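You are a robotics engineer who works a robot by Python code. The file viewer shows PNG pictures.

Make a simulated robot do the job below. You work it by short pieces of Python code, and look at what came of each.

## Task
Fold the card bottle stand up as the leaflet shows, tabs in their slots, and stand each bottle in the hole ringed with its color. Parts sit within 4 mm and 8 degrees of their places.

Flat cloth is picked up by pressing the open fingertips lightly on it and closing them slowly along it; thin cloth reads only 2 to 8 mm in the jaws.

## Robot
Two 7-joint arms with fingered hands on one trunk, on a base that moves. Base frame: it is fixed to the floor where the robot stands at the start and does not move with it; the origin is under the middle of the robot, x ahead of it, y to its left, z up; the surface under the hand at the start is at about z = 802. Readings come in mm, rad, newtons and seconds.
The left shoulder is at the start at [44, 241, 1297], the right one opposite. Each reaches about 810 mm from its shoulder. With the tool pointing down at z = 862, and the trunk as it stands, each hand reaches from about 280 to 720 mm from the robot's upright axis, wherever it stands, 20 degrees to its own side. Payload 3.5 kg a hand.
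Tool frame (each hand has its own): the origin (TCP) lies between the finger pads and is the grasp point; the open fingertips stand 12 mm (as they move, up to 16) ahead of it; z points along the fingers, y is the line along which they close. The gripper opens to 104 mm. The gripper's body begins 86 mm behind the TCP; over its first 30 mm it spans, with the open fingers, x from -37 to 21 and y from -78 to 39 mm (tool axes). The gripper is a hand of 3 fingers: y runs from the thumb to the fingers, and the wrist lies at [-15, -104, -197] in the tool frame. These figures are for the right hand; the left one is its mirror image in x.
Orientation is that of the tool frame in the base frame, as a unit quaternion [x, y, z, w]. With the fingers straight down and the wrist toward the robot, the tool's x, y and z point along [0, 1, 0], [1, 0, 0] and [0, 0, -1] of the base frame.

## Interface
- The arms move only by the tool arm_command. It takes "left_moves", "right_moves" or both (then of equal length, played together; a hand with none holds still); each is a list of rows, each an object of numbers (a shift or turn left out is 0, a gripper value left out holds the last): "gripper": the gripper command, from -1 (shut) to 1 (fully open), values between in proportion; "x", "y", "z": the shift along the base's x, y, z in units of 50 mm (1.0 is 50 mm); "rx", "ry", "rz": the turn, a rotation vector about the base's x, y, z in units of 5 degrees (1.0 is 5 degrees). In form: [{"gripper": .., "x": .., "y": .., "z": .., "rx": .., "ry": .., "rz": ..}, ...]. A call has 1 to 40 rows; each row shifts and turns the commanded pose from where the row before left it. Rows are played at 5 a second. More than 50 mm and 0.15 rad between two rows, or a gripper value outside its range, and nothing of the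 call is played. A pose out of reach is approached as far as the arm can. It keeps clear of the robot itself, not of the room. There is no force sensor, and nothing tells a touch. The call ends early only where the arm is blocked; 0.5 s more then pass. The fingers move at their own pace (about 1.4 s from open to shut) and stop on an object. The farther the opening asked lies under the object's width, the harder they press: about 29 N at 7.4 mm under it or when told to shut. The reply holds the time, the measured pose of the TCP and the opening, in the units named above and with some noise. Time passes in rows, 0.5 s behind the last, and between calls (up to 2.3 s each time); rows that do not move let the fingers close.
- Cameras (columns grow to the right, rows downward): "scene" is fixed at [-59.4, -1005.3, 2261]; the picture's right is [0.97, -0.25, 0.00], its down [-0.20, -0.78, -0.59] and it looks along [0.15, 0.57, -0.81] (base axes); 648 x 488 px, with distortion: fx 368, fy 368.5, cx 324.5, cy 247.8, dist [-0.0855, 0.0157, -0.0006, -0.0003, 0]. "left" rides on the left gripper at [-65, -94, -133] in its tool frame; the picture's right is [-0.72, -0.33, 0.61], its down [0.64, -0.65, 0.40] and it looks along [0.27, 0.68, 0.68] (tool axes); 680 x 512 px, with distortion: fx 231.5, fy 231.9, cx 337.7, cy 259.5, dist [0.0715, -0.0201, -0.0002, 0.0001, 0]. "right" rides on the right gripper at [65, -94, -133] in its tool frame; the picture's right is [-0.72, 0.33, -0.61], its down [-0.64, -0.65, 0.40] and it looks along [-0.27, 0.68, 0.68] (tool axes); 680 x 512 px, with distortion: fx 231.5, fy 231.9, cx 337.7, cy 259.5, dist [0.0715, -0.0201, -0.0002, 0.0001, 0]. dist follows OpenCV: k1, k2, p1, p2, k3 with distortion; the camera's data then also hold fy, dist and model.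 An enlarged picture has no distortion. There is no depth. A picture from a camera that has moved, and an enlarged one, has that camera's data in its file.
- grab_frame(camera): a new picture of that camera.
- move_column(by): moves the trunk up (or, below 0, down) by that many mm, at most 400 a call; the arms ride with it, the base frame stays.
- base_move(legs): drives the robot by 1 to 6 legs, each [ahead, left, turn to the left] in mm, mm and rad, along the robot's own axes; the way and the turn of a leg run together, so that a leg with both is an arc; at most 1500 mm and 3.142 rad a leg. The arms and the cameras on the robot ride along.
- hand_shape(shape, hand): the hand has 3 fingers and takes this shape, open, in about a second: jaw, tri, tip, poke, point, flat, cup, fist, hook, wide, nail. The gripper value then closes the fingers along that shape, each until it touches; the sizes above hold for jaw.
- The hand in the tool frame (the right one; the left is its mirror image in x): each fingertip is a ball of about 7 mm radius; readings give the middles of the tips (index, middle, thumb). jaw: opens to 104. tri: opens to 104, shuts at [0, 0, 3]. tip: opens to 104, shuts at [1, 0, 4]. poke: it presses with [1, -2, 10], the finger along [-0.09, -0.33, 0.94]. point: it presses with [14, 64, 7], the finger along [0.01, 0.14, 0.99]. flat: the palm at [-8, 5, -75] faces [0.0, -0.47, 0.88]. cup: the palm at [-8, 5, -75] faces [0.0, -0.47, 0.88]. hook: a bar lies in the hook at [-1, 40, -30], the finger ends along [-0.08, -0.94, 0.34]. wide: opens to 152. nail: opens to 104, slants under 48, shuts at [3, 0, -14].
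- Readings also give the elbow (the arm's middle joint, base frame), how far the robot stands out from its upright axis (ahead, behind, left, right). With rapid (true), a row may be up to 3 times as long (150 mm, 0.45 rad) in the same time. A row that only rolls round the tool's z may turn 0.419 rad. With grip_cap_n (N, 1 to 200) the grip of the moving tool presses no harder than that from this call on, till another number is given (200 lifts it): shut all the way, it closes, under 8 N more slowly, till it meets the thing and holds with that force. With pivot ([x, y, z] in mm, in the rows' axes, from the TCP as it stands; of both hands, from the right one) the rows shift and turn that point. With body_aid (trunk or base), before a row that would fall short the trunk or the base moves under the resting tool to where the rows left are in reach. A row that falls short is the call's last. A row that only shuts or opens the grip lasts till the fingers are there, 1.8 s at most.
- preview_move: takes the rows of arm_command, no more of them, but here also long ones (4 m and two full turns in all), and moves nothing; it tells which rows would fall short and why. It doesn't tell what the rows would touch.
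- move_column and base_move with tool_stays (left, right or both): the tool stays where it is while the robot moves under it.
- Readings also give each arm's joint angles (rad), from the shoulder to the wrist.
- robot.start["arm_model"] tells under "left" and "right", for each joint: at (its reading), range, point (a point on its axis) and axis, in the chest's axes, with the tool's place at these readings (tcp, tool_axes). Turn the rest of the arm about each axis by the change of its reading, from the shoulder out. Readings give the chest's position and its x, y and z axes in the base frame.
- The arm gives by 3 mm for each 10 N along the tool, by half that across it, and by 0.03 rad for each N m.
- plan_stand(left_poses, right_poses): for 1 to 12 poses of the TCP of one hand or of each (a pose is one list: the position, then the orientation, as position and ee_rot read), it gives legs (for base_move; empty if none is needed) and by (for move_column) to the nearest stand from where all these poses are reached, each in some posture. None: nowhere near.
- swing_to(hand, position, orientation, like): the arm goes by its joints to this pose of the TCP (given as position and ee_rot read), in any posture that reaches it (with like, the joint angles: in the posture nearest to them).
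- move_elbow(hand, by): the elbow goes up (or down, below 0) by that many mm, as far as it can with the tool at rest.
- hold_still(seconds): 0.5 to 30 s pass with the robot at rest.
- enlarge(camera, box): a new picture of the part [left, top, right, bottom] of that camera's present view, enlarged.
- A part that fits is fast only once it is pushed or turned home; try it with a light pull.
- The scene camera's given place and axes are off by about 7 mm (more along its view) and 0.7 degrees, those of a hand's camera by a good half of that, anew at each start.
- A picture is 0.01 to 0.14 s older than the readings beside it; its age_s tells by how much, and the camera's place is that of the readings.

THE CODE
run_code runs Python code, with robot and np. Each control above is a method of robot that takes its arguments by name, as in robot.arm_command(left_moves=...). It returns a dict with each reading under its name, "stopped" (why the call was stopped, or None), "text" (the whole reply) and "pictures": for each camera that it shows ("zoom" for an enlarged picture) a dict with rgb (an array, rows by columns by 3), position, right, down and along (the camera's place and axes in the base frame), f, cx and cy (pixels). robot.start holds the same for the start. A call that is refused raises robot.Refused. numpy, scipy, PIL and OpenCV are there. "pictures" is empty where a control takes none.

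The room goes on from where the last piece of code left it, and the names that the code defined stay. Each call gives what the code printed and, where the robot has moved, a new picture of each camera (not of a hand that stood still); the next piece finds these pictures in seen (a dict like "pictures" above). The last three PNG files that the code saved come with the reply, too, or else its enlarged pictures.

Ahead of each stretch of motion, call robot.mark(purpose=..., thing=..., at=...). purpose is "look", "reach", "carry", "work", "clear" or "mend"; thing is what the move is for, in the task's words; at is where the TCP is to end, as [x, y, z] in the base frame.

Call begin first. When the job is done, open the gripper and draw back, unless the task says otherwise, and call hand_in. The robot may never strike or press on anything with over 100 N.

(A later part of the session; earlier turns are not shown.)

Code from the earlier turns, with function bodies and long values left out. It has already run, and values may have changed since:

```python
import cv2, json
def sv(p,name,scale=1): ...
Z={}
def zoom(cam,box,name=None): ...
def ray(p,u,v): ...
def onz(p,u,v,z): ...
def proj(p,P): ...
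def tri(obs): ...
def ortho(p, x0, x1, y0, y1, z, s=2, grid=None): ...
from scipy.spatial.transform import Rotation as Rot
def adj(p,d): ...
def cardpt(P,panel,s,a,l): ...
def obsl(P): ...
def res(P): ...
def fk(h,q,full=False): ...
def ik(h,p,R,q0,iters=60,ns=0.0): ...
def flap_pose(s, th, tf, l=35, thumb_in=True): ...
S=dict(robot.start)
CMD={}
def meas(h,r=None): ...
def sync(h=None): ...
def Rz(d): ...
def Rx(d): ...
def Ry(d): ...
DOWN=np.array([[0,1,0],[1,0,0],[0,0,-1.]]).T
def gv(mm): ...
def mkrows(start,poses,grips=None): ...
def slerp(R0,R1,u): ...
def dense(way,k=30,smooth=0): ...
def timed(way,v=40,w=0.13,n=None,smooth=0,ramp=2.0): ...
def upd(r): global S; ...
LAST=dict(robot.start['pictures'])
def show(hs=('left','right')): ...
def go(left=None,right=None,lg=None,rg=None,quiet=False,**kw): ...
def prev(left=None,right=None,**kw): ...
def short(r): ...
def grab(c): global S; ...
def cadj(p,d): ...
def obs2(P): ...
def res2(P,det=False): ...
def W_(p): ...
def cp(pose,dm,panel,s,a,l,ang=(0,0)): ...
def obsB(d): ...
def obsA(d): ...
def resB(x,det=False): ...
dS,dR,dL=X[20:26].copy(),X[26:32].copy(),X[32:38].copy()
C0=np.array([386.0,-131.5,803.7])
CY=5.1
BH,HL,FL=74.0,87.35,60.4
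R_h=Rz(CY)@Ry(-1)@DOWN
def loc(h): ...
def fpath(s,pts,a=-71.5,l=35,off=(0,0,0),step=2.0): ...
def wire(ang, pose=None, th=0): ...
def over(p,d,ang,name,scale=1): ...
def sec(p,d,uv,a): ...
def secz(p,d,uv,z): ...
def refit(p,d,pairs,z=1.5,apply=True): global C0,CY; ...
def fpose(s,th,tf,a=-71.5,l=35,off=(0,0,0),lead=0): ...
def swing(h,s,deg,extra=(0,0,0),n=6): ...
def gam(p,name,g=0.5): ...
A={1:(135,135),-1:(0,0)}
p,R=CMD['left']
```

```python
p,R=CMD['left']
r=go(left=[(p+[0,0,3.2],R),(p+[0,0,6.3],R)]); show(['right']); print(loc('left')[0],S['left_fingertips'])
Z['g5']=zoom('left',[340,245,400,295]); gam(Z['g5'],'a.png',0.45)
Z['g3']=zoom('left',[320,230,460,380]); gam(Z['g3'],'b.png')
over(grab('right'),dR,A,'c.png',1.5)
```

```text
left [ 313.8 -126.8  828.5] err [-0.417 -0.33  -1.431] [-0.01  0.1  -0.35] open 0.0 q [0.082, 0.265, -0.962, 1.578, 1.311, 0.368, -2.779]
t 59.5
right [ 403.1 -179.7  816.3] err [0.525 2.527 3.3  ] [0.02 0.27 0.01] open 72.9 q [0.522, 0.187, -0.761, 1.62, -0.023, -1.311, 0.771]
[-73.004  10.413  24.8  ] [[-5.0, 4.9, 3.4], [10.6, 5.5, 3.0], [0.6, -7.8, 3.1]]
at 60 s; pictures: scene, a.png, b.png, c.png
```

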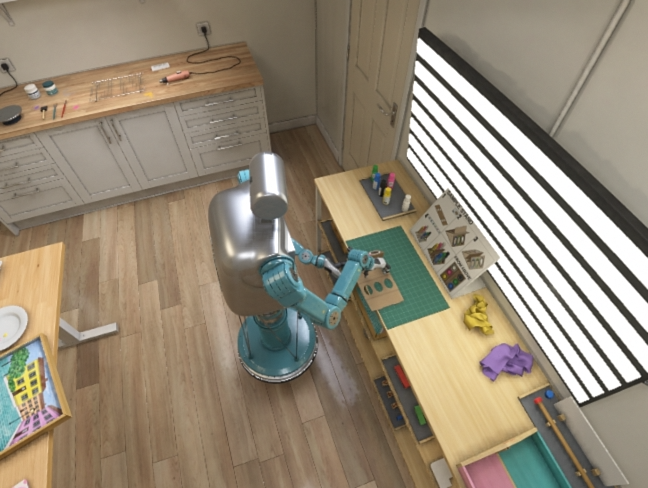

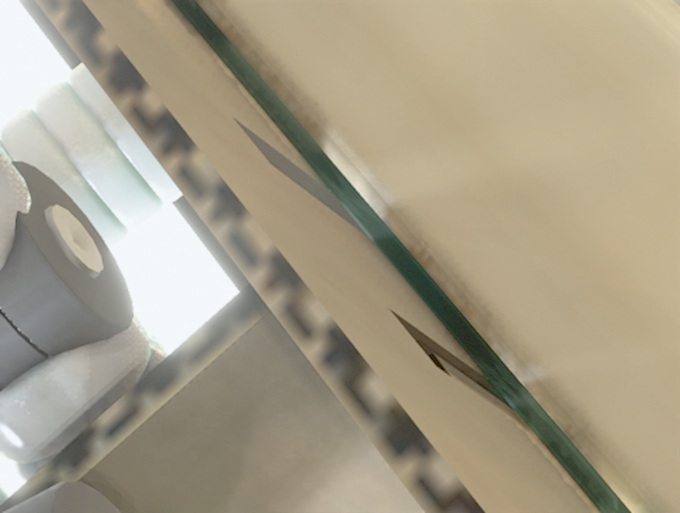

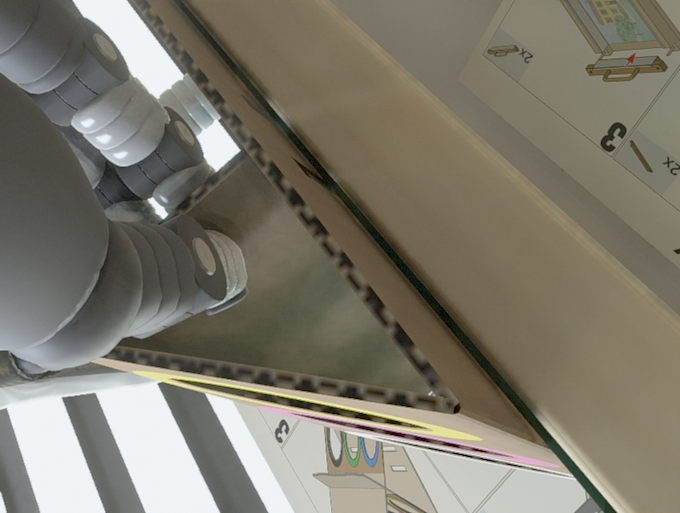

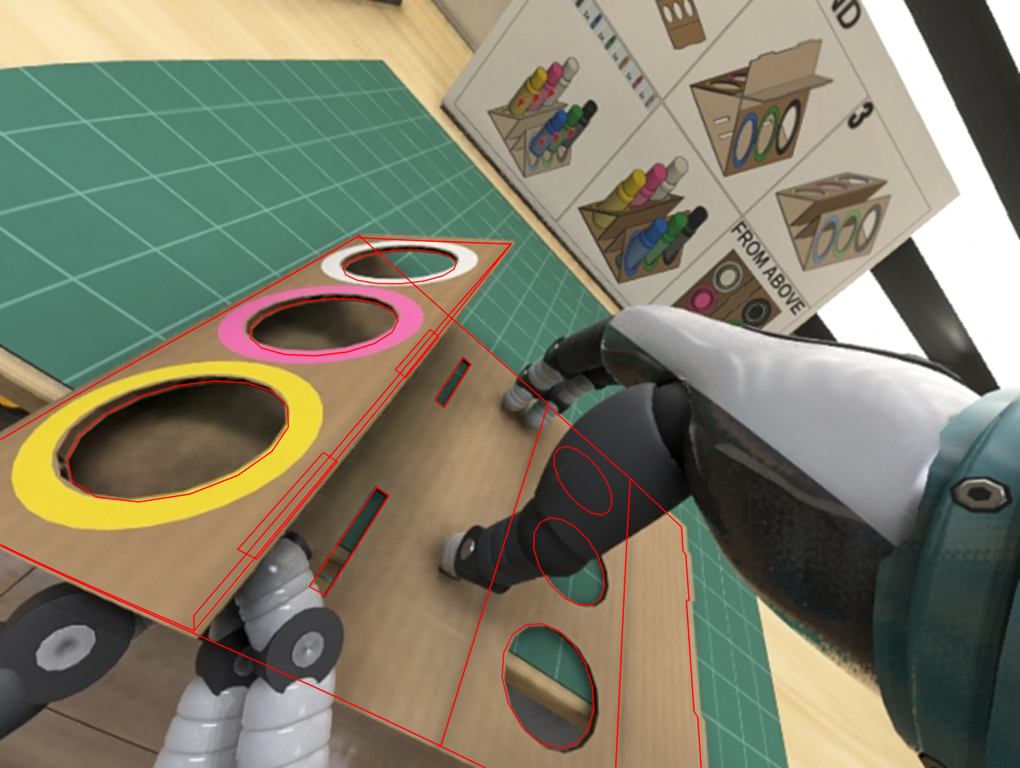

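```python
robot.mark(purpose='clear',thing='left flap of the card',at=[float(x) for x in W_([-125,12,26])])
p,R=CMD['left']; p=p+[0,0,-1.4]
r=go(left=[(p,R),(p,R)],lg=[None,gv(13)]); print(S['left_fingertips'])
Z['g3']=zoom('left',[320,230,460,380]); gam(Z['g3'],'a.png')
r=go(left=timed([CMD['left'],(p+Rz(CY)@[-48,0,2],R)],n=5))
Z['g5']=zoom('left',[320,230,460,380]); gam(Z['g5'],'b.png')
over(grab('right'),dR,A,'c.png',1.5)
```

```text
left [ 313.3 -126.7  828.8] err [-0.917 -0.23   0.269] [-0.   -0.01  0.13] open 12.3 q [0.084, 0.265, -0.967, 1.576, 1.306, 0.375, -2.772]
t 61.1
[[-6.1, 13.1, 4.2], [10.9, 13.0, 4.1], [-0.4, -13.6, 2.5]]
left [ 265.8 -131.2  832.8] err [-0.684  0.32   2.269] [-0.   -0.01  0.13] open 12.4 q [-0.026, 0.298, -0.997, 1.67, 1.288, 0.429, -2.831]
t 62.5
at 63 s; pictures: scene, left, a.png, b.png, c.png
```

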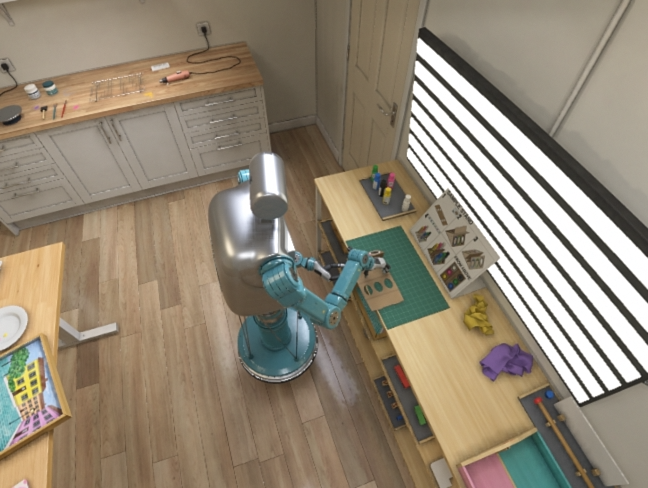

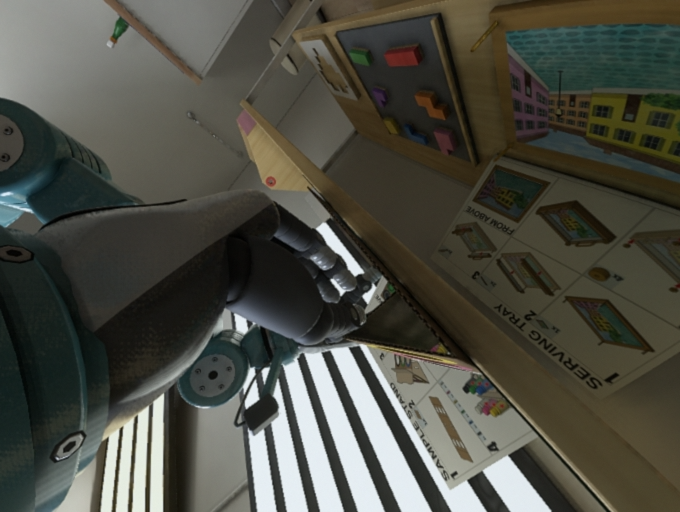

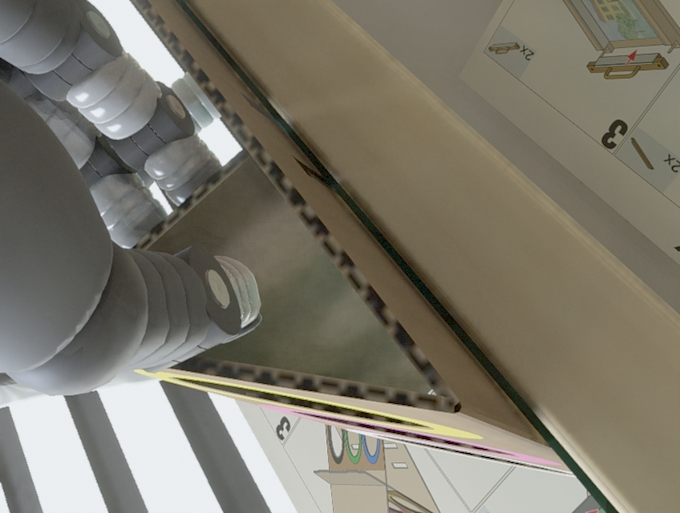

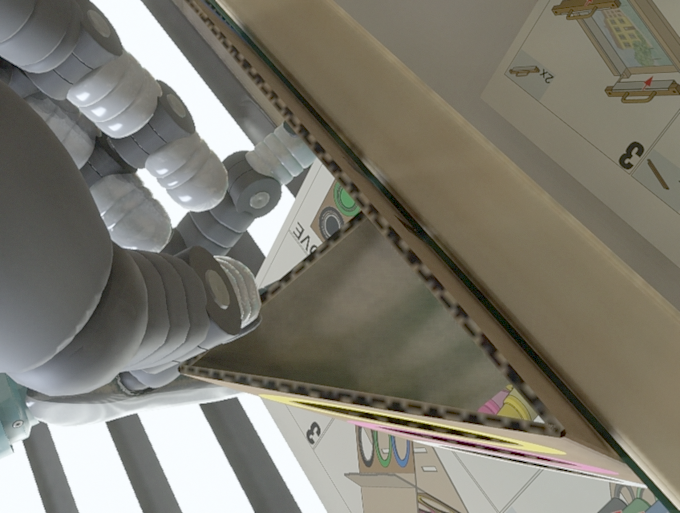

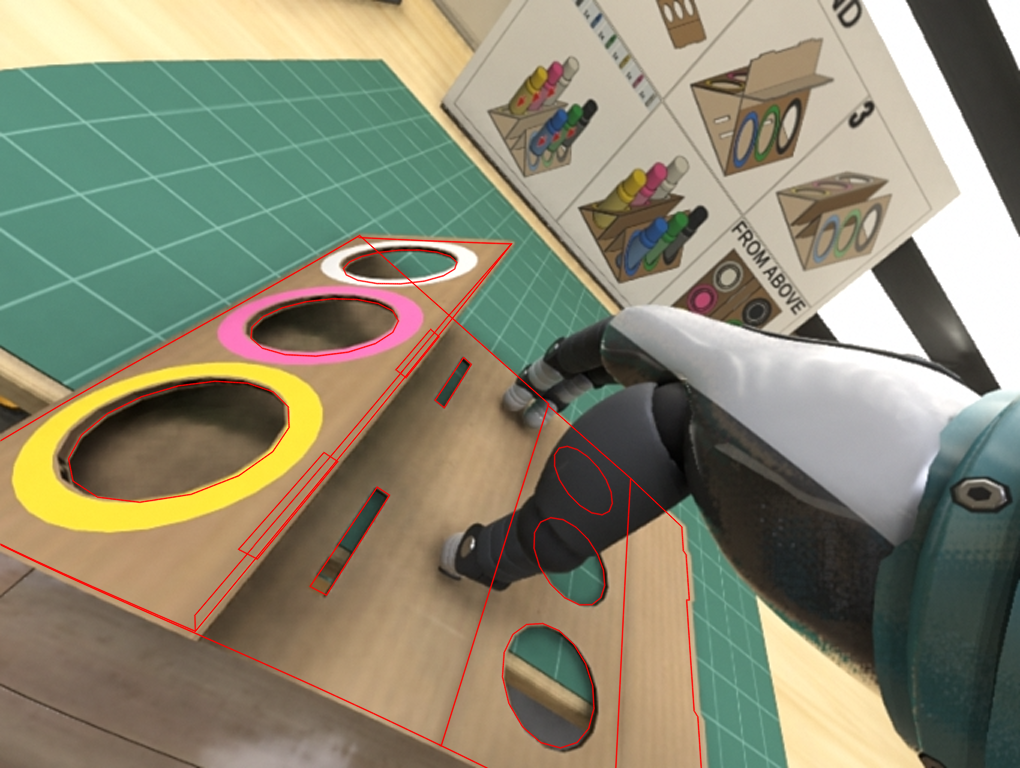

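```python
pp=Z['g1']
for uv in[(288,445),(291,480),(305,510)]: print(secz(pp,dR,uv,35))
pq=LAST['right']
for uv in[(312,548),(318,595),(330,612),(345,650),(333,720)]: print('f',secz(pq,dR,np.array(uv)/1.5,35))
psi=18
R_k=Rz(CY-psi)@DOWN
tipi=np.array([-6,32,3.3])
def holdpose(dz): return (W_([20,12.4,63.3+7+dz])-R_k@tipi,R_k)
print(holdpose(0)[0],Rz(-CY)@(holdpose(0)[0]+R_k@[-65,-94,-133]-C0))
preR=fpose(-1,0,0,a=-116,l=36)
Rw=[(W_([0,-62,50]),R_h),(W_([-95,-170,105]),Rz(CY)@Rx(90)@Ry(-45)@DOWN),preR]
pL,RL=CMD['left']
Lw=[(W_([-125,30,60]),slerp(RL,R_k,.15)),(W_([-100,70,125]),slerp(RL,R_k,.6)),(holdpose(22)[0],R_k)]
TR=timed([CMD['right']]+Rw,v=40,w=0.14,smooth=12); TL=timed([CMD['left']]+Lw,n=len(TR),smooth=12,ramp=4)
print(len(TR),prev(left=TL,right=TR)['text'])
cp2=[(0,0),(35,8),(52,45),(58,80),(64,110),(76,130),(90,135),(110,135),(135,135)]
print(prev(left=Lw+[holdpose(0)],right=Rw+[fpose(-1,a,b,a=-73,l=36) if False else fpose(-1,a,b,-73,36) for a,b in cp2])['text'])
```

```text
[-62.284   1.454]
[-66.486  -2.377]
[-69.218  -7.2  ]
f [-60.337   1.727]
f [-67.965  -6.14 ]
f [-69.74  -10.921]
f [-74.596 -18.93 ]
f [-85.524 -24.134]
[ 376.017 -102.539  877.3  ] [-118.065   -4.776  206.6  ]
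28 left hand would fall short: row 13, 24, 26, 27 (row 13: the arm would meet the robot's body; short by 7.0 mm and 0.07 rad; another posture of the arm reaches the last pose; with body_aid the robot looks for a place from which the rows are in reach)
right hand would fall short: row 27 (row 27: the arm would meet the robot's body; short by 7.0 mm and 0.105 rad; another posture of the arm reaches the last pose; with body_aid the robot looks for a place from which the rows are in reach)
left fingertips at the last pose, as now bent (base frame): [[387.0, -110.0, 895.0], [390.0, -93.0, 895.0], [362.0, -98.0, 896.0]]
right fingertips at the last pose, as now bent (base frame): [[297.0, -341.0, 760.0], [295.0, -324.0, 760.0], [295.0, -335.0, 847.0]]
left hand would fall short: row 3, 4, 5, 6, 7, 8, 9, 10, 11, 12 (row 3: joint 5, 7 at its end (1 is at the shoulder); short by 53.0 mm and 0.401 rad; another posture of the arm reaches the last pose; with body_aid the robot looks for a place from which the rows are in reach)
right hand would fall short: row 3, 4, 5, 6, 7, 8, 9 (row 3: the arm would meet the robot's body; short by 11.0 mm and 0.175 rad; another posture of the arm reaches the last pose; with body_aid the robot looks for a place from which the rows are in reach)
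left fingertips at the last pose, as now bent (base frame): [[387.0, -110.0, 873.0], [391.0, -93.0, 873.0], [362.0, -99.0, 874.0]]
right fingertips at the last pose, as now bent (base frame): [[315.0, -104.0, 823.0], [315.0, -104.0, 840.0], [323.0, -191.0, 829.0]]
at 63 s; pictures: scene
```

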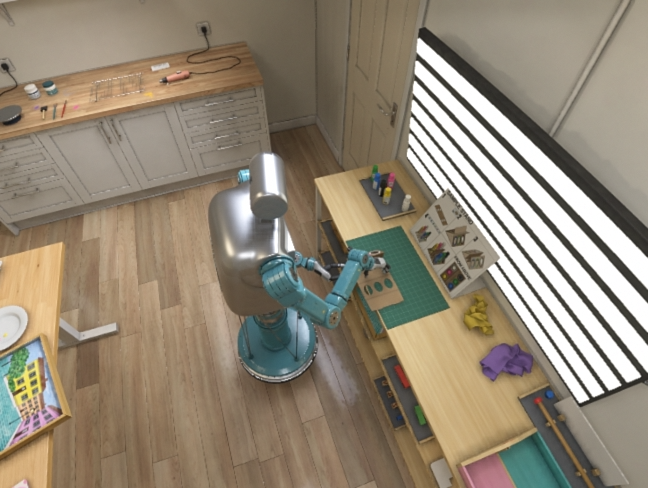

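```python
def toolframe(p,h):
    # tool pose from the camera's nominal pose
    sx=-1 if h=='left' else 1
    Ct=np.array([[-0.72,0.33*sx,-0.61*sx],[-0.64*sx,-0.65,0.40],[-0.27*sx,0.68,0.68]])
    st=robot.start; R0=Rot.from_quat(st[h+'_ee_rot']).as_matrix(); c=st['pictures'][h]
    Ct=R0.T@np.stack([c['right'],c['down'],c['along']],1); pt=R0.T@(c['position']-np.array(st[h+'_position']))
    R=np.stack([p['right'],p['down'],p['along']],1)@np.linalg.inv(Ct); return p['position']-R@pt,R
def intool(p,h,d,uv,x):
    T,R=toolframe(p,h); o,v=ray(cadj(p,d),*uv); o=R.T@(o-T); v=R.T@v; return (o+v*(x-o[0])/v[0])[1:]
for n,uv,x in[('DIP',(320,147),-15),('PIP',(235,51),-18),('thumb IP',(351,288),-10)]: print(n,intool(Z['l1'],'left',dL,uv,x))
sv(Z['l1'],'a.png')
for n,uv,x in[('DIP',(184,130),-15),('PIP',(106,47),-18),('thumb IP',(203,257),-10)]: print(n,intool(Z['f3'],'left',dL,uv,x) if False else '')
# right camera on the middle finger at insertion (picture c of the press step), hand at a=-72.7,b=10.7,z=24.4
for z in(40,44,48):
    print(z,[secz(pq,dR,np.array(uv)/1.5,z).round(1) for uv in[(305,648),(343,650),(333,720),(333,760),(57,641)]])
for z in(33,36): print(z,[secz(pq,dR,np.array(uv)/1.5,z).round(1) for uv in[(292,533),(312,548),(312,575),(322,603)]])
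sv(Z['g4'],'b.png')
```

```text
DIP [  3.179 -19.699]
PIP [ 11.703 -42.909]
thumb IP [-26.544 -22.431]
DIP 
PIP 
thumb IP 
40 [array([-77.5,  -9. ]), array([-75.1, -16.9]), array([-85.4, -22.3]), array([-90.3, -26.1]), array([-89.5,  27.3])]
44 [array([-77.7,  -8.1]), array([-75.4, -15.6]), array([-85.3, -20.8]), array([-90. , -24.5]), array([-89.3,  26.8])]
48 [array([-77.9,  -7.1]), array([-75.7, -14.4]), array([-85.1, -19.3]), array([-89.7, -22.9]), array([-89. ,  26.4])]
33 [array([-59.2,   7.8]), array([-59.9,   1.5]), array([-64.8,  -2.5]), array([-68.7,  -8.5])]
36 [array([-59.8,   8. ]), array([-60.5,   1.9]), array([-65.3,  -2. ]), array([-69.1,  -7.8])]
at 63 s; pictures: a.png, b.png
```

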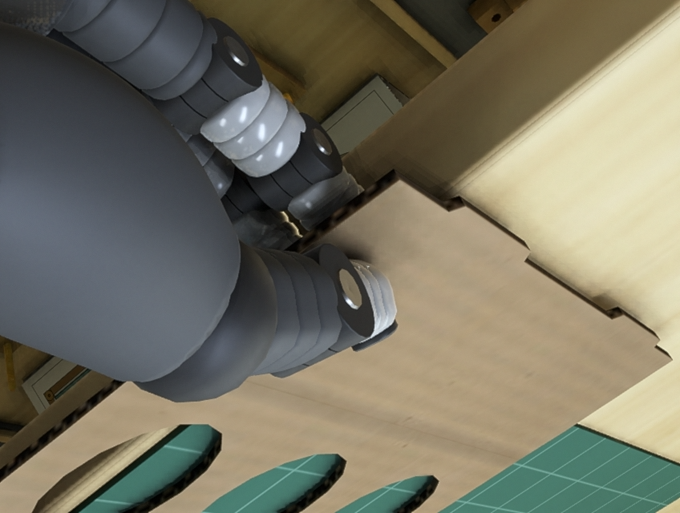

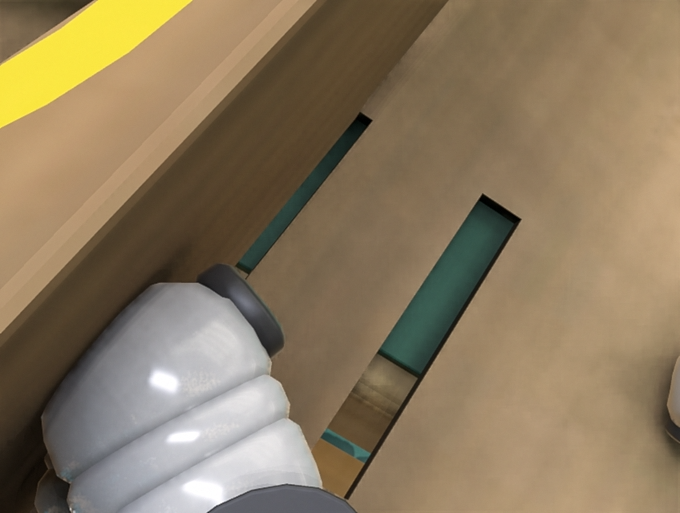

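```python
def orthoc(p,d,a0,a1,b0,b1,z,s=8,grid=5):
    c=cadj(p,d)
    aa=a1-(np.arange(int((a1-a0)*s))+.5)/s; bb=b1-(np.arange(int((b1-b0)*s))+.5)/s
    A_,B_=np.meshgrid(aa,bb,indexing='ij'); Pw=np.stack([A_,B_,np.full_like(A_,z)],-1)@Rz(CY).T+C0
    uv=proj(c,Pw).astype(np.float32); im=cv2.remap(p['rgb'],uv[...,0],uv[...,1],cv2.INTER_CUBIC).copy()
    for a in np.arange(np.ceil(a0/grid)*grid,a1,grid):
        for b in np.arange(np.ceil(b0/grid)*grid,b1,grid): cv2.circle(im,(int((b1-b)*s),int((a1-a)*s)),1,(255,0,0),-1)
        if a%(2*grid)==0: cv2.putText(im,str(int(a)),(0,int((a1-a)*s)+4),0,0.4,(255,0,0),1)
    for b in np.arange(np.ceil(b0/grid)*grid,b1,grid):
        if b%(2*grid)==0: cv2.putText(im,str(int(b)),(int((b1-b)*s)-8,12),0,0.4,(255,0,0),1)
    return im
import glob,os
fs=sorted(glob.glob('*.png'),key=os.path.getmtime); print(fs[-45:])
sv(orthoc(Z['g4'],dR,-100,-50,-30,30,46),'a.png')
```

```text
['c.png', 'a.png', 'b.png']
at 63 s; pictures: a.png
```

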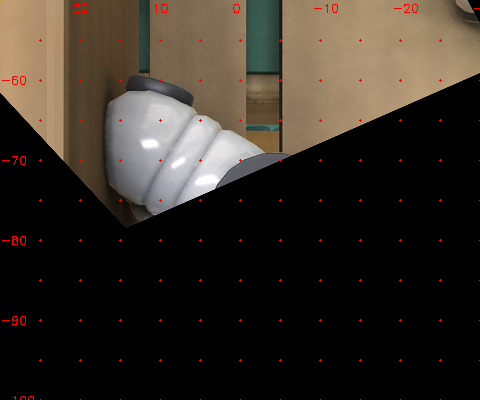

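```python
def chest():
    return np.array(S['chest position'],float),np.array(S['chest axes'],float).T
def ikw(h,pose,q0):
    c,Rc=chest(); return ik(h,Rc.T@(pose[0]-c),Rc.T@pose[1],q0,80,0.1)
def fkw(h,q):
    c,Rc=chest(); T,R=fk(h,q); U,_,Vt=np.linalg.svd(Rc@R); return c+Rc@T,U@Vt
def fpose(s,th,tf,a=-71.5,l=35,off=(0,0,0),lead=0,tilt=0):
    p,R=flap_pose(s,th,tf,l); R=Rx(s*lead)@R; Rt=R@Rx(-tilt)
    p=p+[a,0,0]+np.array(off,float)+(R-Rt)@np.array([0,0,3.5])
    return W_(p),Rz(CY)@Rt
print(fpose(-1,135,135,-74,43.5,tilt=24)[1])
qL=np.array(S['left_joint angles']); qT,e=ikw('left',holdpose(22),[0.4,0.3,-0.6,1.7,0,-1.3,-0.6]); print(qT,e)
us=np.linspace(0,1,21)[1:]
JP=[fkw('left',qL+(qT-qL)*u) for u in us]
for u,(p,R) in list(zip(us,JP))[::2]: print(round(u,2),Rz(-CY)@(p-C0))
for tilt in(0,12,24):
  for mid in([-95,-170,105],[-90,-200,60]):
    preR=fpose(-1,0,0,-110,43.5,tilt=tilt)
    Rw=[(W_([0,-62,50]),R_h),(W_(mid),Rz(CY)@Rx(90)@Ry(-45)@DOWN),preR]
    r=prev(right=Rw+[fpose(-1,a,b,-74,43.5,tilt=tilt if a<100 else 24) for a,b in cp2],left=[(W_([-150,120,60]),RL)]); print(tilt,mid,r['text'].split('fingertips')[0][:330])
```

```text
[[-0.    -0.501  0.866]
 [ 0.     0.866  0.501]
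 [-1.     0.     0.   ]]
[ 0.424 -0.194 -0.475  1.759 -0.151 -1.502  0.185] 5.233428710690796e-05
0.05 [-114.172   -8.31    39.636]
0.15 [-102.808  -43.702   56.073]
0.25 [-93.627 -69.613  64.837]
0.35 [-83.885 -84.575  67.017]
0.45 [-72.024 -88.042  65.208]
0.55 [-58.025 -80.608  62.651]
0.65 [-43.143 -64.     62.281]
0.75 [-29.237 -40.794  66.036]
0.85 [-18.023 -13.878  74.62 ]
0.95 [-10.625  14.157  87.675]
0 [-95, -170, 105] right hand would fall short: row 3, 4, 5, 6, 7, 8, 9, 10 (row 3: the arm would meet the robot's body; short by 5.0 mm and 0.07 rad; another posture of the arm reaches the last pose; with body_aid the robot looks for a place from which the rows are in reach)
left 
0 [-90, -200, 60] right hand would fall short: row 4, 5, 6, 7, 8, 9, 10 (row 4: the arm would meet the robot's body; short by 36.0 mm and 0.052 rad; another posture of the arm reaches the last pose; with body_aid the robot looks for a place from which the rows are in reach)
left 
12 [-95, -170, 105] right hand would fall short: row 3, 4, 5, 6, 7, 8, 9 (row 3: the arm would meet the robot's body; short by 12.0 mm and 0.192 rad; another posture of the arm reaches the last pose; with body_aid the robot looks for a place from which the rows are in reach)
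left 
12 [-90, -200, 60] right hand would fall short: row 3, 4, 5, 6, 7, 8, 9 (row 3: the arm would meet the robot's body; short by 6.0 mm and 0.157 rad; another posture of the arm reaches the last pose; with body_aid the robot looks for a place from which the rows are in reach)
left 
24 [-95, -170, 105] right hand would fall short: row 3, 4, 5, 6, 7, 8, 9 (row 3: the arm would meet the robot's body; short by 14.0 mm and 0.227 rad; another posture of the arm reaches the last pose; with body_aid the robot looks for a place from which the rows are in reach)
left 
24 [-90, -200, 60] right hand would fall short: row 3, 4, 5, 6, 7, 8, 9 (row 3: the arm would meet the robot's body; short by 7.0 mm and 0.209 rad; another posture of the arm reaches the last pose; with body_aid the robot looks for a place from which the rows are in reach)
left
at 63 s; pictures: scene
```

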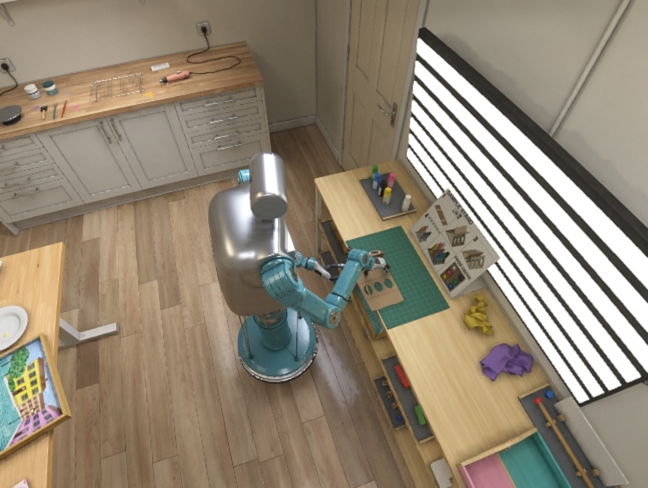

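```python
qR=np.array(S['right_joint angles'])
preR=fpose(-1,0,0,-110,43.5)
qP,e=ikw('right',preR,[-0.449,0.035,-0.34,1.976,2.494,0.613,0.642]); print(qP,e)
lift=(W_([5,-58,45]),R_h); q1,e=ikw('right',lift,qR)
JR=[fkw('right',q1+(qP-q1)*u) for u in us]
for u,(p,R) in list(zip(us,JR))[1::2]: print(round(u,2),Rz(-CY)@(p-C0))
foldR=[fpose(-1,a,b,-74,43.5,tilt=0 if a<100 else 24) for a,b in cp2]
r=prev(right=[lift]+JR+foldR,left=[(W_([-150,120,60]),RL)]); print(r['text'].split('fingertips')[0][:400])
for k,offs in enumerate([(0,60,40),(-10,100,50),(0,30,40)]):
    LP=[(p+Rz(CY)@np.array(offs,float)*np.sin(np.pi*u)**.7,R) for u,(p,R) in zip(us,JP)]
    r=prev(left=LP+[holdpose(0)],right=[lift]+JR[1::2]); print(offs,r['text'].split('fingertips')[0][:400])
```

```text
[-0.351  0.394 -0.378  1.996  2.684  0.654  0.806] 1.6560503563787525e-05
0.1 [-30.254   2.804  32.766]
0.2 [-63.23   52.094  48.023]
0.3 [-84.796  81.063  83.292]
0.4 [-90.28   84.362 125.88 ]
0.5 [-80.829  61.285 161.285]
0.6 [-63.093  15.952 177.018]
0.7 [-47.354 -43.543 165.786]
0.8 [ -44.706 -106.832  127.255]
0.9 [ -64.083 -163.421   68.037]
1.0 [-109.938 -204.829   -0.011]
every row is in reach
left 
(0, 60, 40) every row is in reach
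left 
(-10, 100, 50) every row is in reach
left 
(0, 30, 40) left hand would fall short: row 15, 16, 17, 18, 19, 20, 21 (row 15: joint 3, 5 at its end (1 is at the shoulder); short by 11.0 mm and 0.157 rad; another posture of the arm reaches the last pose; with body_aid the robot looks for a place from which the rows are in reach)
left
at 63 s; pictures: scene
```

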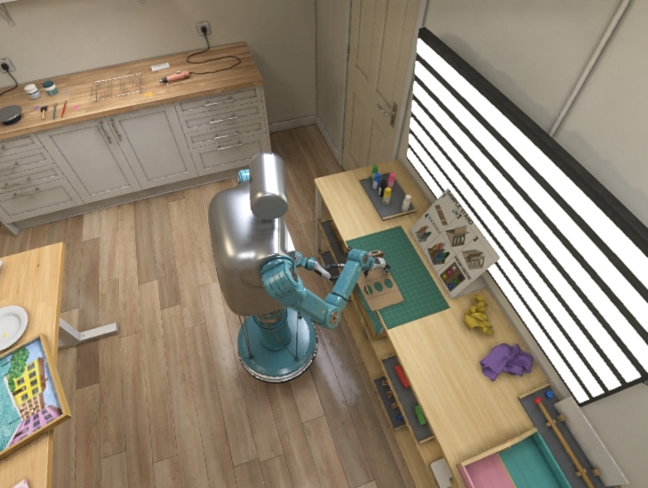

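```python
def handpts(h,op):
    sx=1 if h=='right' else -1; g=op/2
    L=[((6,7+g,3),8),((-11,7+g,4),8),((0,-8-g,2),8),((8,20+g*.85,-8),9),((-13,20+g*.85,-8),9),((9,28+g*.6,-32),11),((-14,28+g*.6,-32),11),((0,-17-g*.85,-17),11),((0,-32-g*.5,-50),15),((0,-45-g*.2,-85),22),
       ((-2,22,-78),25),((-5,-10,-100),30),((-8,-45,-125),33),((-12,-70,-153),42),((-15,-104,-197),55),((65,-94,-133),24),((40,-90,-145),15)]
    return np.array([[p[0]*sx,p[1],p[2]] for p,r in L],float),np.array([r for p,r in L],float)
def hw(h,pose,op):
    P_,r=handpts(h,op); return pose[0]+P_@pose[1].T,r
def boxd(P_,lo,hi): return np.linalg.norm(np.maximum(0,np.maximum(np.array(lo)-P_,P_-np.array(hi))),axis=1)
def clear(h,poses,op,both=False):
    out=[]
    for ps in poses:
        Pw,r=hw(h,ps,op); Q=(Pw-C0)@Rz(CY)
        d=np.minimum(boxd(Q,(-53,-900,-800),(450,700,0)),boxd(Q,(-82,-225,-2),(82,75,2)))
        dt=np.maximum(boxd(Q,(-82,10,0),(82,75,64)),(Q[:,1]+Q[:,2]-76)/1.414)
        out.append((np.minimum(d,dt)-r).min())
    return np.round(out).astype(int)
def hh(TL,TR,ol,orr):
    n=max(len(TL),len(TR)); o=[]
    for i in range(n):
        A_,ra=hw('left',TL[min(i,len(TL)-1)],ol);B_,rb=hw('right',TR[min(i,len(TR)-1)],orr)
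        o.append((np.linalg.norm(A_[:,None]-B_[None],axis=2)-ra[:,None]-rb[None]).min())
    return np.round(o).astype(int)
from scipy.interpolate import PchipInterpolator as PI
cands={}
for k,(pw) in enumerate([[(5,-58,45),(-10,-75,90),(-60,-130,120),(-100,-190,70),(-110,-204.9,0)],[(5,-58,45),(-20,-70,100),(-60,-90,140),(-85,-160,95),(-110,-204.9,0)],[(5,-58,45),(-10,-100,80),(-50,-170,110),(-90,-200,70),(-110,-204.9,0)]]):
    f_=PI([0,.2,.5,.78,1],np.array(pw,float))
    way=[CMD['right'],lift]+[(W_(f_(u)),R) for u,(p,R) in zip(us,JR)]; way[-1]=preR
    TR=timed(way,v=40,w=0.14,smooth=6); cands[k]=TR
    r=prev(right=TR[:31]+foldR if len(TR)<=31 else TR[1::2]+[preR]+foldR); print(k,len(TR),r['text'].split('fingertips')[0][:300]); print(clear('right',TR,60)); print(hh([CMD['left']],TR,13,60))
```

```text
0 30 right hand would fall short: row 34, 35, 36, 37, 38, 39 (row 34: the arm would meet the other arm; short by 14.0 mm and 0.297 rad; another posture of the arm reaches the last pose; with body_aid the robot looks for a place from which the rows are in reach)
right 
[ 6 32 41 48 55 62 67 71 76 80 84 86 85 82 74 63 54 41 31 25 19 11 10  4  1  2  8 21 31 34]
[ 74  80  86  89  92  96  99 102 105 108 112 117 122 127 132 135 139 142 145 148 151 154 156 157 156 151 145 138 132 130]
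1 30 right hand would fall short: row 34, 35, 36, 37, 38, 39 (row 34: the arm would meet the other arm; short by 14.0 mm and 0.297 rad; another posture of the arm reaches the last pose; with body_aid the robot looks for a place from which the rows are in reach)
right 
[ 6 32 43 53 58 63 68 74 80 85 88 92 96 99 94 83 74 63 52 42 35 33 24 16 11  2  0 14 29 34]
[ 74  80  84  86  89  92  95  98 101 104 108 111 115 118 121 123 126 128 129 131 133 136 139 139 137 135 134 132 131 130]
2 30 right hand would fall short: row 34, 35, 36, 37, 38, 39 (row 34: the arm would meet the other arm; short by 14.0 mm and 0.297 rad; another posture of the arm reaches the last pose; with body_aid the robot looks for a place from which the rows are in reach)
right 
[ 6 31 38 43 48 53 57 61 65 70 73 75 75 72 66 58 47 38 31 24 16  7  2  3 -2 -2  4 19 31 34]
[ 74  80  89  94 100 105 111 116 123 130 138 145 151 157 161 163 165 166 166 167 167 167 167 166 161 153 145 138 132 130]
at 63 s; pictures: scene
```

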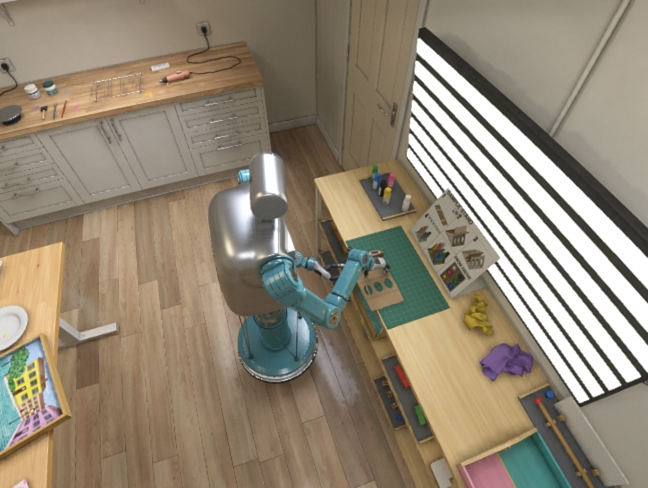

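```python
preR=fpose(-1,0,0,-114,43.5)
f_=PI([0,.2,.5,.8,1],np.array([(5,-58,45),(-20,-75,95),(-75,-125,125),(-125,-185,70),(-114,-204.9,0)],float))
way=[CMD['right'],lift]+[(W_(f_(u)),R) for u,(p,R) in zip(us,JR)]; way[-1]=preR
TR=timed(way,v=40,w=0.14,smooth=6); print(len(TR),clear('right',TR,60))
hp=Rz(-CY)@(holdpose(22)[0]-C0); p0=Rz(-CY)@(CMD['left'][0]-C0); print(p0,hp)
for k,mids in enumerate([[(-118,15,60),(-95,15,105),(-50,20,115)],[(-118,25,70),(-90,35,115),(-45,30,118)],[(-115,5,65),(-90,-10,105),(-45,5,112)]]):
    g_=PI([0,.25,.5,.75,1],np.array([p0]+mids+[hp],float))
    wl=[CMD['left']]+[(W_(g_(u)),R) for u,(p,R) in zip(us,JP)]; wl[-1]=holdpose(22)
    TL=[CMD['left']]*9+timed(wl,n=len(TR)-9,smooth=4)
    cands[k]=TL
    r=prev(left=TL+[holdpose(0)],right=TR+foldR); print(k,r['text'].split('fingertips')[0][:400]); print(clear('left',TL,50)); print(hh(TL,TR,50,60))
print('fold',hh([holdpose(0)],[fpose(-1,a,b,-74,43.5,tilt=0 if a<100 else 24) for a,b in [(0,0),(35,8),(45,20),(52,45),(55,60),(58,80),(61,95),(64,110),(76,130),(90,135),(110,135),(135,135)]],50,3))
```

```text
30 [ 6 32 42 51 59 64 70 76 81 85 89 91 91 87 79 70 59 49 44 38 32 32 27 24 21 18 20 27 34 37]
[-120.554   10.697   26.831] [-8.58  27.995 95.6  ]
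0 every row is in reach
left 
[29 29 29 29 29 29 29 29 29 28 26 23 20 17 18 27 34 38 41 44 46 47 47 46 41 37 31 26 22 21]
[ 67  71  75  77  80  83  87  90  93  95  96  95  95  94  93  94  98 106 116 129 144 160 174 187 200 213 225 230 219 216]
1 every row is in reach
left 
[29 29 29 29 29 29 29 29 29 28 26 23 20 24 37 45 49 49 50 51 51 50 49 46 42 37 32 26 22 21]
[ 67  71  75  77  80  83  87  90  93  95  95  95  97 100 104 110 117 125 135 146 159 172 184 196 207 218 228 231 220 216]
2 every row is in reach
left 
[29 29 29 29 29 29 29 29 29 28 26 22 18 14 10 14 19 22 25 27 31 34 36 37 37 35 30 25 22 21]
[ 67  71  75  77  80  83  87  90  93  94  93  89  86  82  76  73  75  82  95 111 129 148 165 180 194 209 222 229 219 216]
fold [182 109  80  52  70  88  77  76  68  57  56  53]
at 63 s; pictures: scene
```

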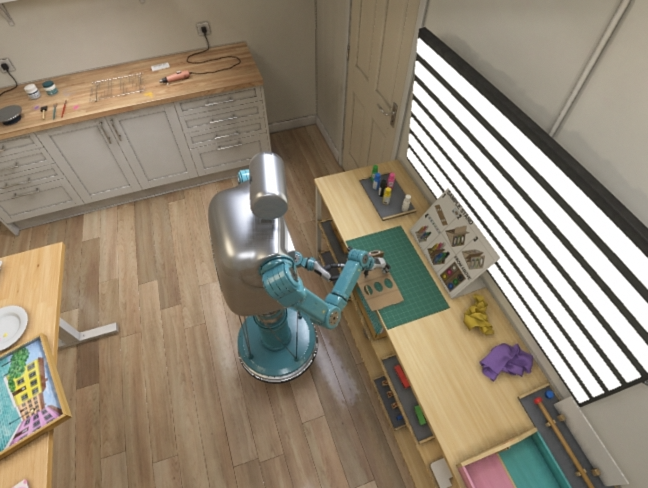

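```python
robot.mark(purpose='reach',thing='right flap of the card',at=[float(x) for x in preR[0]])
r=go(left=cands[1],right=TR,lg=[None]*16+[gv(50)],rg=[None]*5+[gv(32)])
print(S['left_fingertips'],S['right_fingertips'],loc('left')[0],loc('right')[0])
A={1:(135,135),-1:(0,0)}
over(grab('left'),dL,A,'a.png',1.5); over(grab('right'),dR,A,'b.png',1.5); over(zoom('scene',[325,222,425,322]),dS,A,'c.png',1.5)
```

```text
left [ 334.  -103.8  918. ] err [-42.017  -1.261  18.7  ] [  7.88 -26.79 -48.87] open 48.8 q [1.944, 0.211, -2.566, 2.068, 2.843, 0.784, -1.229]
right [ 283.  -318.6  885.5] err [-12.675  26.581  81.8  ] [-18.11 -40.89  30.65] open 31.6 q [-0.445, 0.075, 0.113, 1.789, 2.135, -0.565, 0.517]
t 67.6
[[-6.1, 32.3, 3.7], [10.3, 31.7, 4.2], [0.0, -32.6, 2.9]] [[6.3, 22.9, 3.9], [-11.2, 23.8, 3.9], [0.4, -24.4, 2.4]] [-50.497  31.161 114.3  ] [-123.809 -177.083   81.8  ]
at 68 s; pictures: scene, right, left, a.png, b.png, c.png
```

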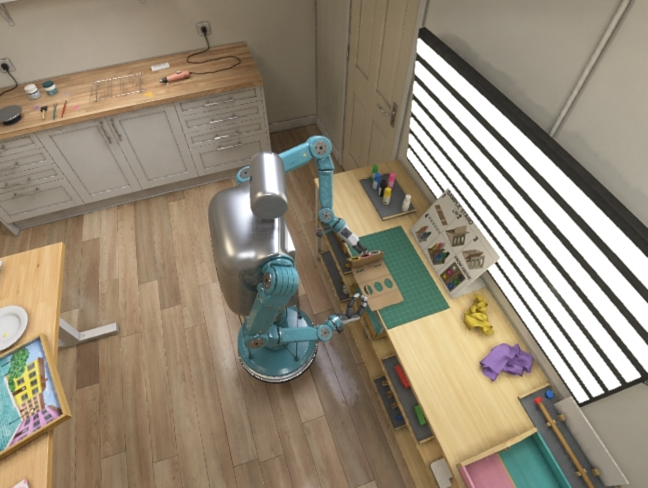

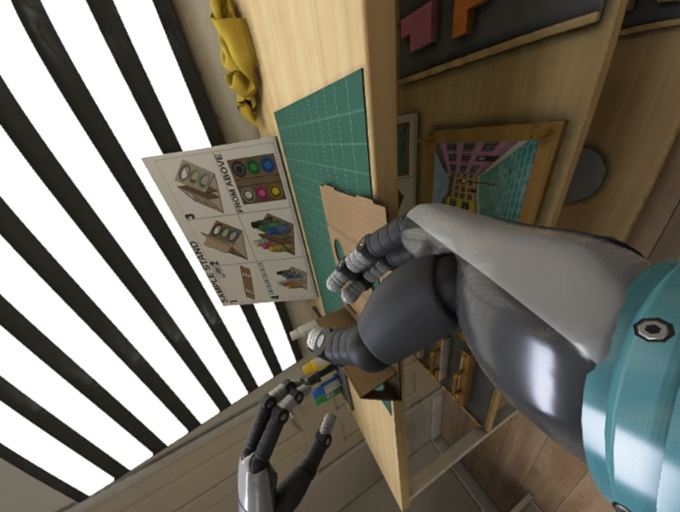

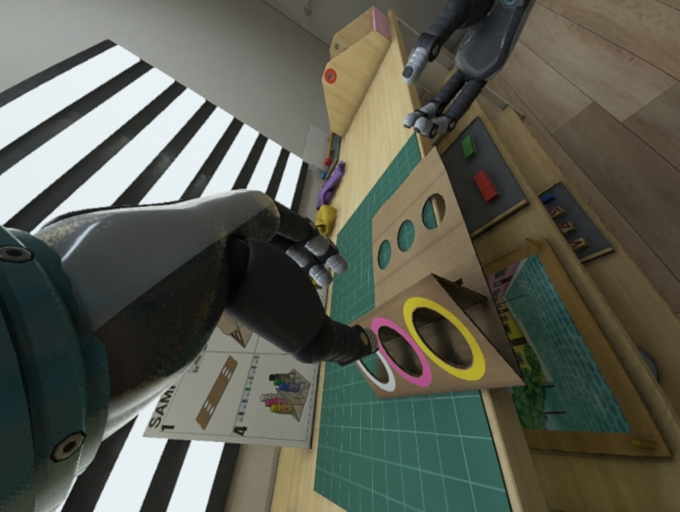

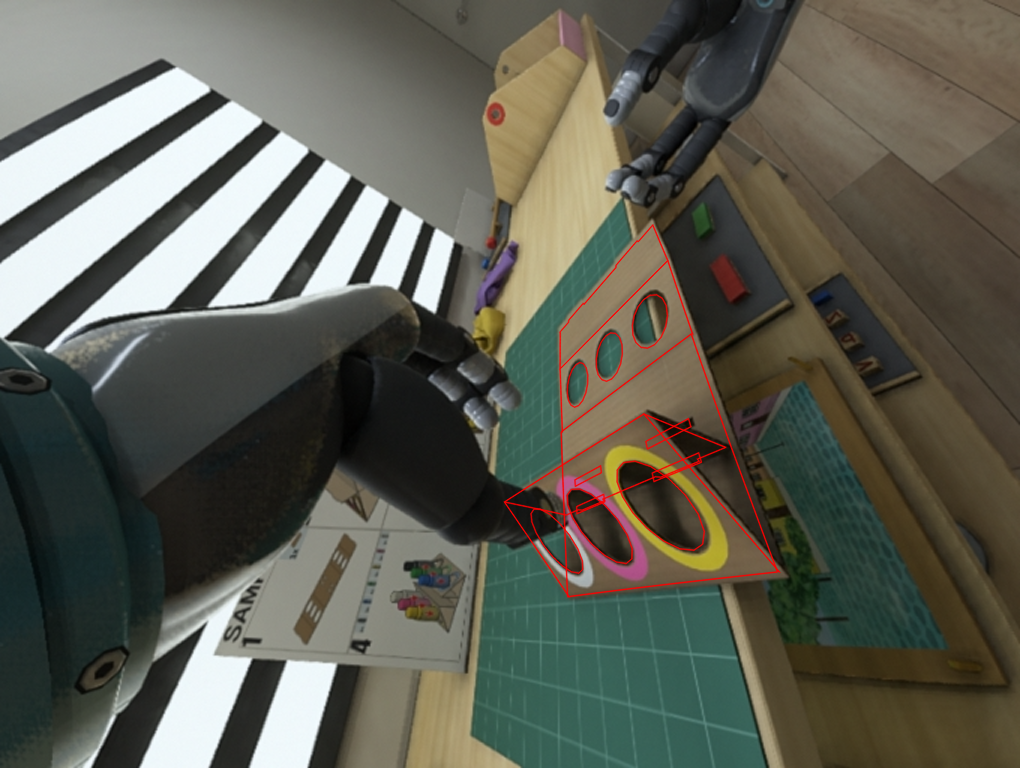

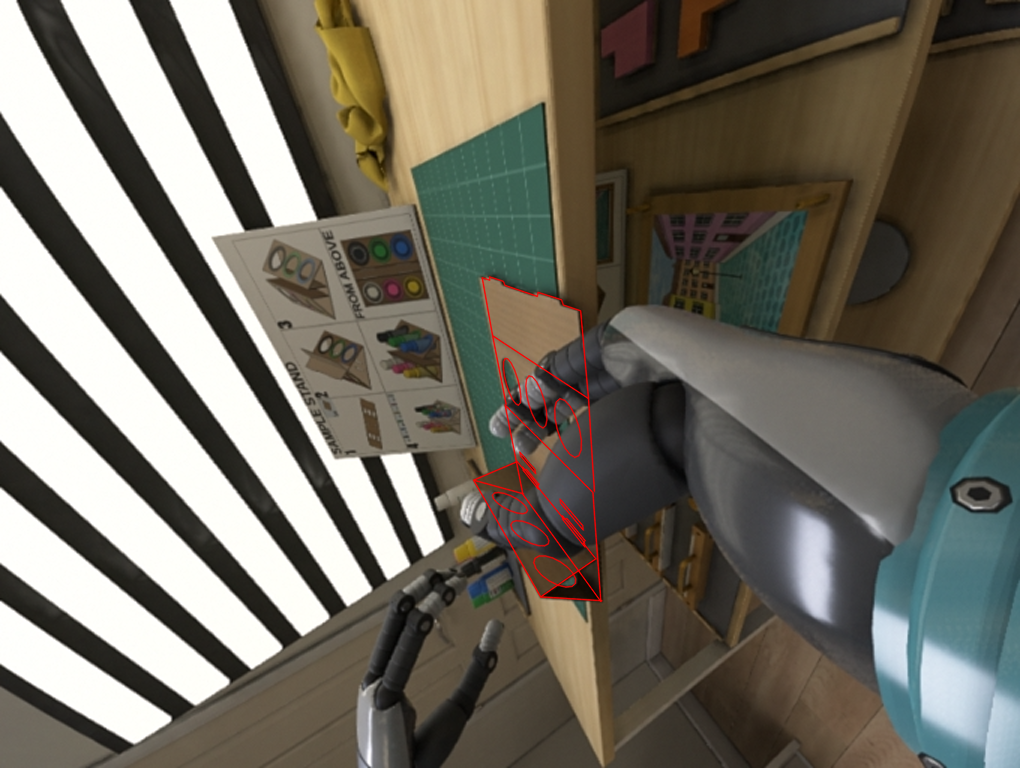

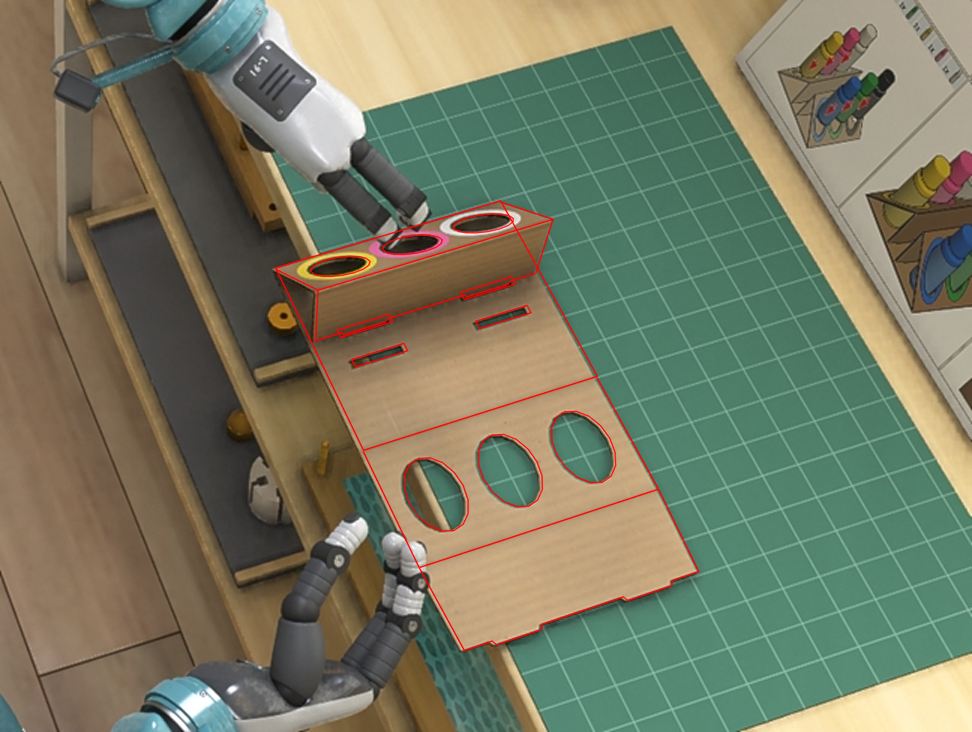

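```python
print(r['text'][-700:])
sync()
qL=np.array(S['left_joint angles'])
for dz,db in[(25,0),(60,0),(60,60),(100,60)]:
    tp=(holdpose(dz)[0]+Rz(CY)@[0,db,0],R_k)
    for q0 in ([0.5,0.3,-0.7,1.8,0,-1.4,0.3],[0.8,0.5,-1.2,1.8,0,-1.4,0.6]):
        qT,e=ikw('left',tp,q0); JP=[fkw('left',qL+(qT-qL)*u) for u in us]
        print(dz,db,qT,round(e,4),clear('left',JP,50).min(),hh(JP,[CMD['right']],50,32).min())
        Q=np.array([Rz(-CY)@(p-C0) for p,R in JP]); print('   ',Q.min(0),Q.max(0))
```

```text
ad)
right_position: [283.0, -318.6, 885.5]
right_ee_rot: [-0.507, 0.033, -0.538, 0.672]
right_opening: 31.6
right_shape: jaw
right_fingertips: [[6.3, 22.9, 3.9], [-11.2, 23.8, 3.9], [0.4, -24.4, 2.4]]
right_joint angles: [-0.445, 0.075, 0.113, 1.789, 2.135, -0.565, 0.517]
right_elbow: [-167.9, -414.2, 970.7]
left joints allow a turn about the tool's z of: [4.363, 0.0]
right joints allow a turn about the tool's z of: [2.443, -0.175]
trunk travel left (down, up): [-338.0, 416.0]
robot x, y, heading: [-112.3, -143.3, 0.066]
stands out: [482.0, 240.0, 353.0, 354.0]
chest position: [-75.1, -140.8, 1245.0]
chest axes: [[0.9926, 0.0711, -0.0983], [-0.0714, 0.9974, 0.0003], [0.0981, 0.0067, 0.9952]]
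25 0 [ 0.57   0.026 -0.702  1.767  0.048 -1.524  0.468] 0.0001 24 63
    [-302.274 -188.809   98.577] [ -8.598  28.02  213.076]
25 0 [ 0.8    0.227 -1.007  1.767  0.272 -1.471  0.792] 0.0 24 34
    [-270.163 -130.93    98.583] [ -8.6    28.012 165.762]
60 0 [ 0.624  0.009 -0.686  1.819  0.073 -1.629  0.463] 0.0001 39 66
    [-311.734 -183.51   118.806] [ -8.594  28.022 221.571]
60 0 [ 0.854  0.218 -0.978  1.819  0.319 -1.564  0.788] 0.0002 36 52
    [-278.032 -126.1    117.911] [ -8.609  28.017 173.136]
60 60 [ 0.577  0.154 -0.597  1.942  0.179 -1.634  0.41 ] 0.0001 40 71
    [-310.943 -160.015  119.33 ] [ -8.596  88.012 233.469]
60 60 [ 0.824  0.403 -0.931  1.942  0.411 -1.526  0.762] 0.0002 36 72
    [-273.282 -109.542  118.401] [ -8.611  88.008 185.224]
100 60 [ 0.659  0.136 -0.581  1.984  0.22  -1.755  0.419] 0.0002 41 73
    [-317.874 -152.517  120.128] [ -8.593  88.029 242.799]
100 60 [ 0.894  0.388 -0.893  1.984  0.475 -1.63   0.762] 0.0005 38 74
    [-279.599 -107.11   119.374] [ -8.606  88.059 195.262]
at 68 s; pictures: none, as the robot has not moved
```

```python
def go(left=None,right=None,lg=None,rg=None,quiet=False,**kw):
    T={'left':left,'right':right};G={'left':lg,'right':rg}
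    n=max(len(t) for t in T.values() if t is not None); rows={}
    for h in T:
        if T[h] is None: continue
        T[h]=list(T[h])+[T[h][-1]]*(n-len(T[h])); g=G[h]
        if g is not None and not isinstance(g,list): g=[g]
        if g is not None: g=g+[None]*(n-len(g))
        rows[h+'_moves']=mkrows(CMD[h],T[h],g)
    bad=False
    for i in range(0,n,40):
        r=upd(robot.arm_command(**{k:v[i:i+40] for k,v in rows.items()},**kw))
        if r['stopped'] or 'short' in r['text']: bad=True; print('CUT SHORT',r['stopped'],[l for l in r['text'].split('\n') if 'short' in l]); break
    for h in T:
        if T[h] is not None: CMD[h]=meas(h) if bad else (np.asarray(T[h][-1][0],float),T[h][-1][1])
    if not quiet: show([h for h in T if T[h] is not None]); print('t',r['time'])
    r['bad']=bad
    return r
print([l for l in r['text'].split('\n') if 'short' in l])
qR=np.array(S['right_joint angles'])
qP,e=ikw('right',preR,[-0.42,0.1,-0.1,1.9,2.4,0.6,0.7]); print(qP,e)
JR=[fkw('right',qR+(qP-qR)*u) for u in us]
print(np.array([Rz(-CY)@(p-C0) for p,R in JR])[::3],clear('right',JR,32))
pc_=Rz(-CY)@(CMD['right'][0]-C0)
f_=PI([0,.6,1],np.array([pc_,(-124,-198,32),(-114,-204.9,0)],float))
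way=[CMD['right']]+[(W_(f_(u)),R) for u,(p,R) in zip(us,JR)]; way[-1]=preR
TR=timed(way,v=30,w=0.12); print(len(TR),clear('right',TR,32))
print(prev(right=TR+foldR)['text'].split('fingertips')[0])
```

```text
['left hand out of reach, approached as far as the arm can: row 22 (row 22: joint 3, 5 at its end (1 is at the shoulder); short by 4.0 mm and 0.052 rad)']
[-0.373  0.381 -0.365  1.999  2.677  0.639  0.794] 1.4234027494534491e-05
[[-116.86  -180.429   82.844]
 [-100.725 -190.343   83.07 ]
 [ -89.709 -198.219   77.803]
 [ -84.228 -203.655   66.949]
 [ -84.877 -206.494   50.957]
 [ -92.349 -206.923   30.799]
 [-107.297 -205.525    7.911]] [37 34 31 28 26 23 20 17 15 12 11  9  4 -1 -2 -1  0  7 16 27]
11 [40 37 31 27 25 24 23 23 24 26 27]
every row is in reach
right
at 68 s; pictures: scene
```

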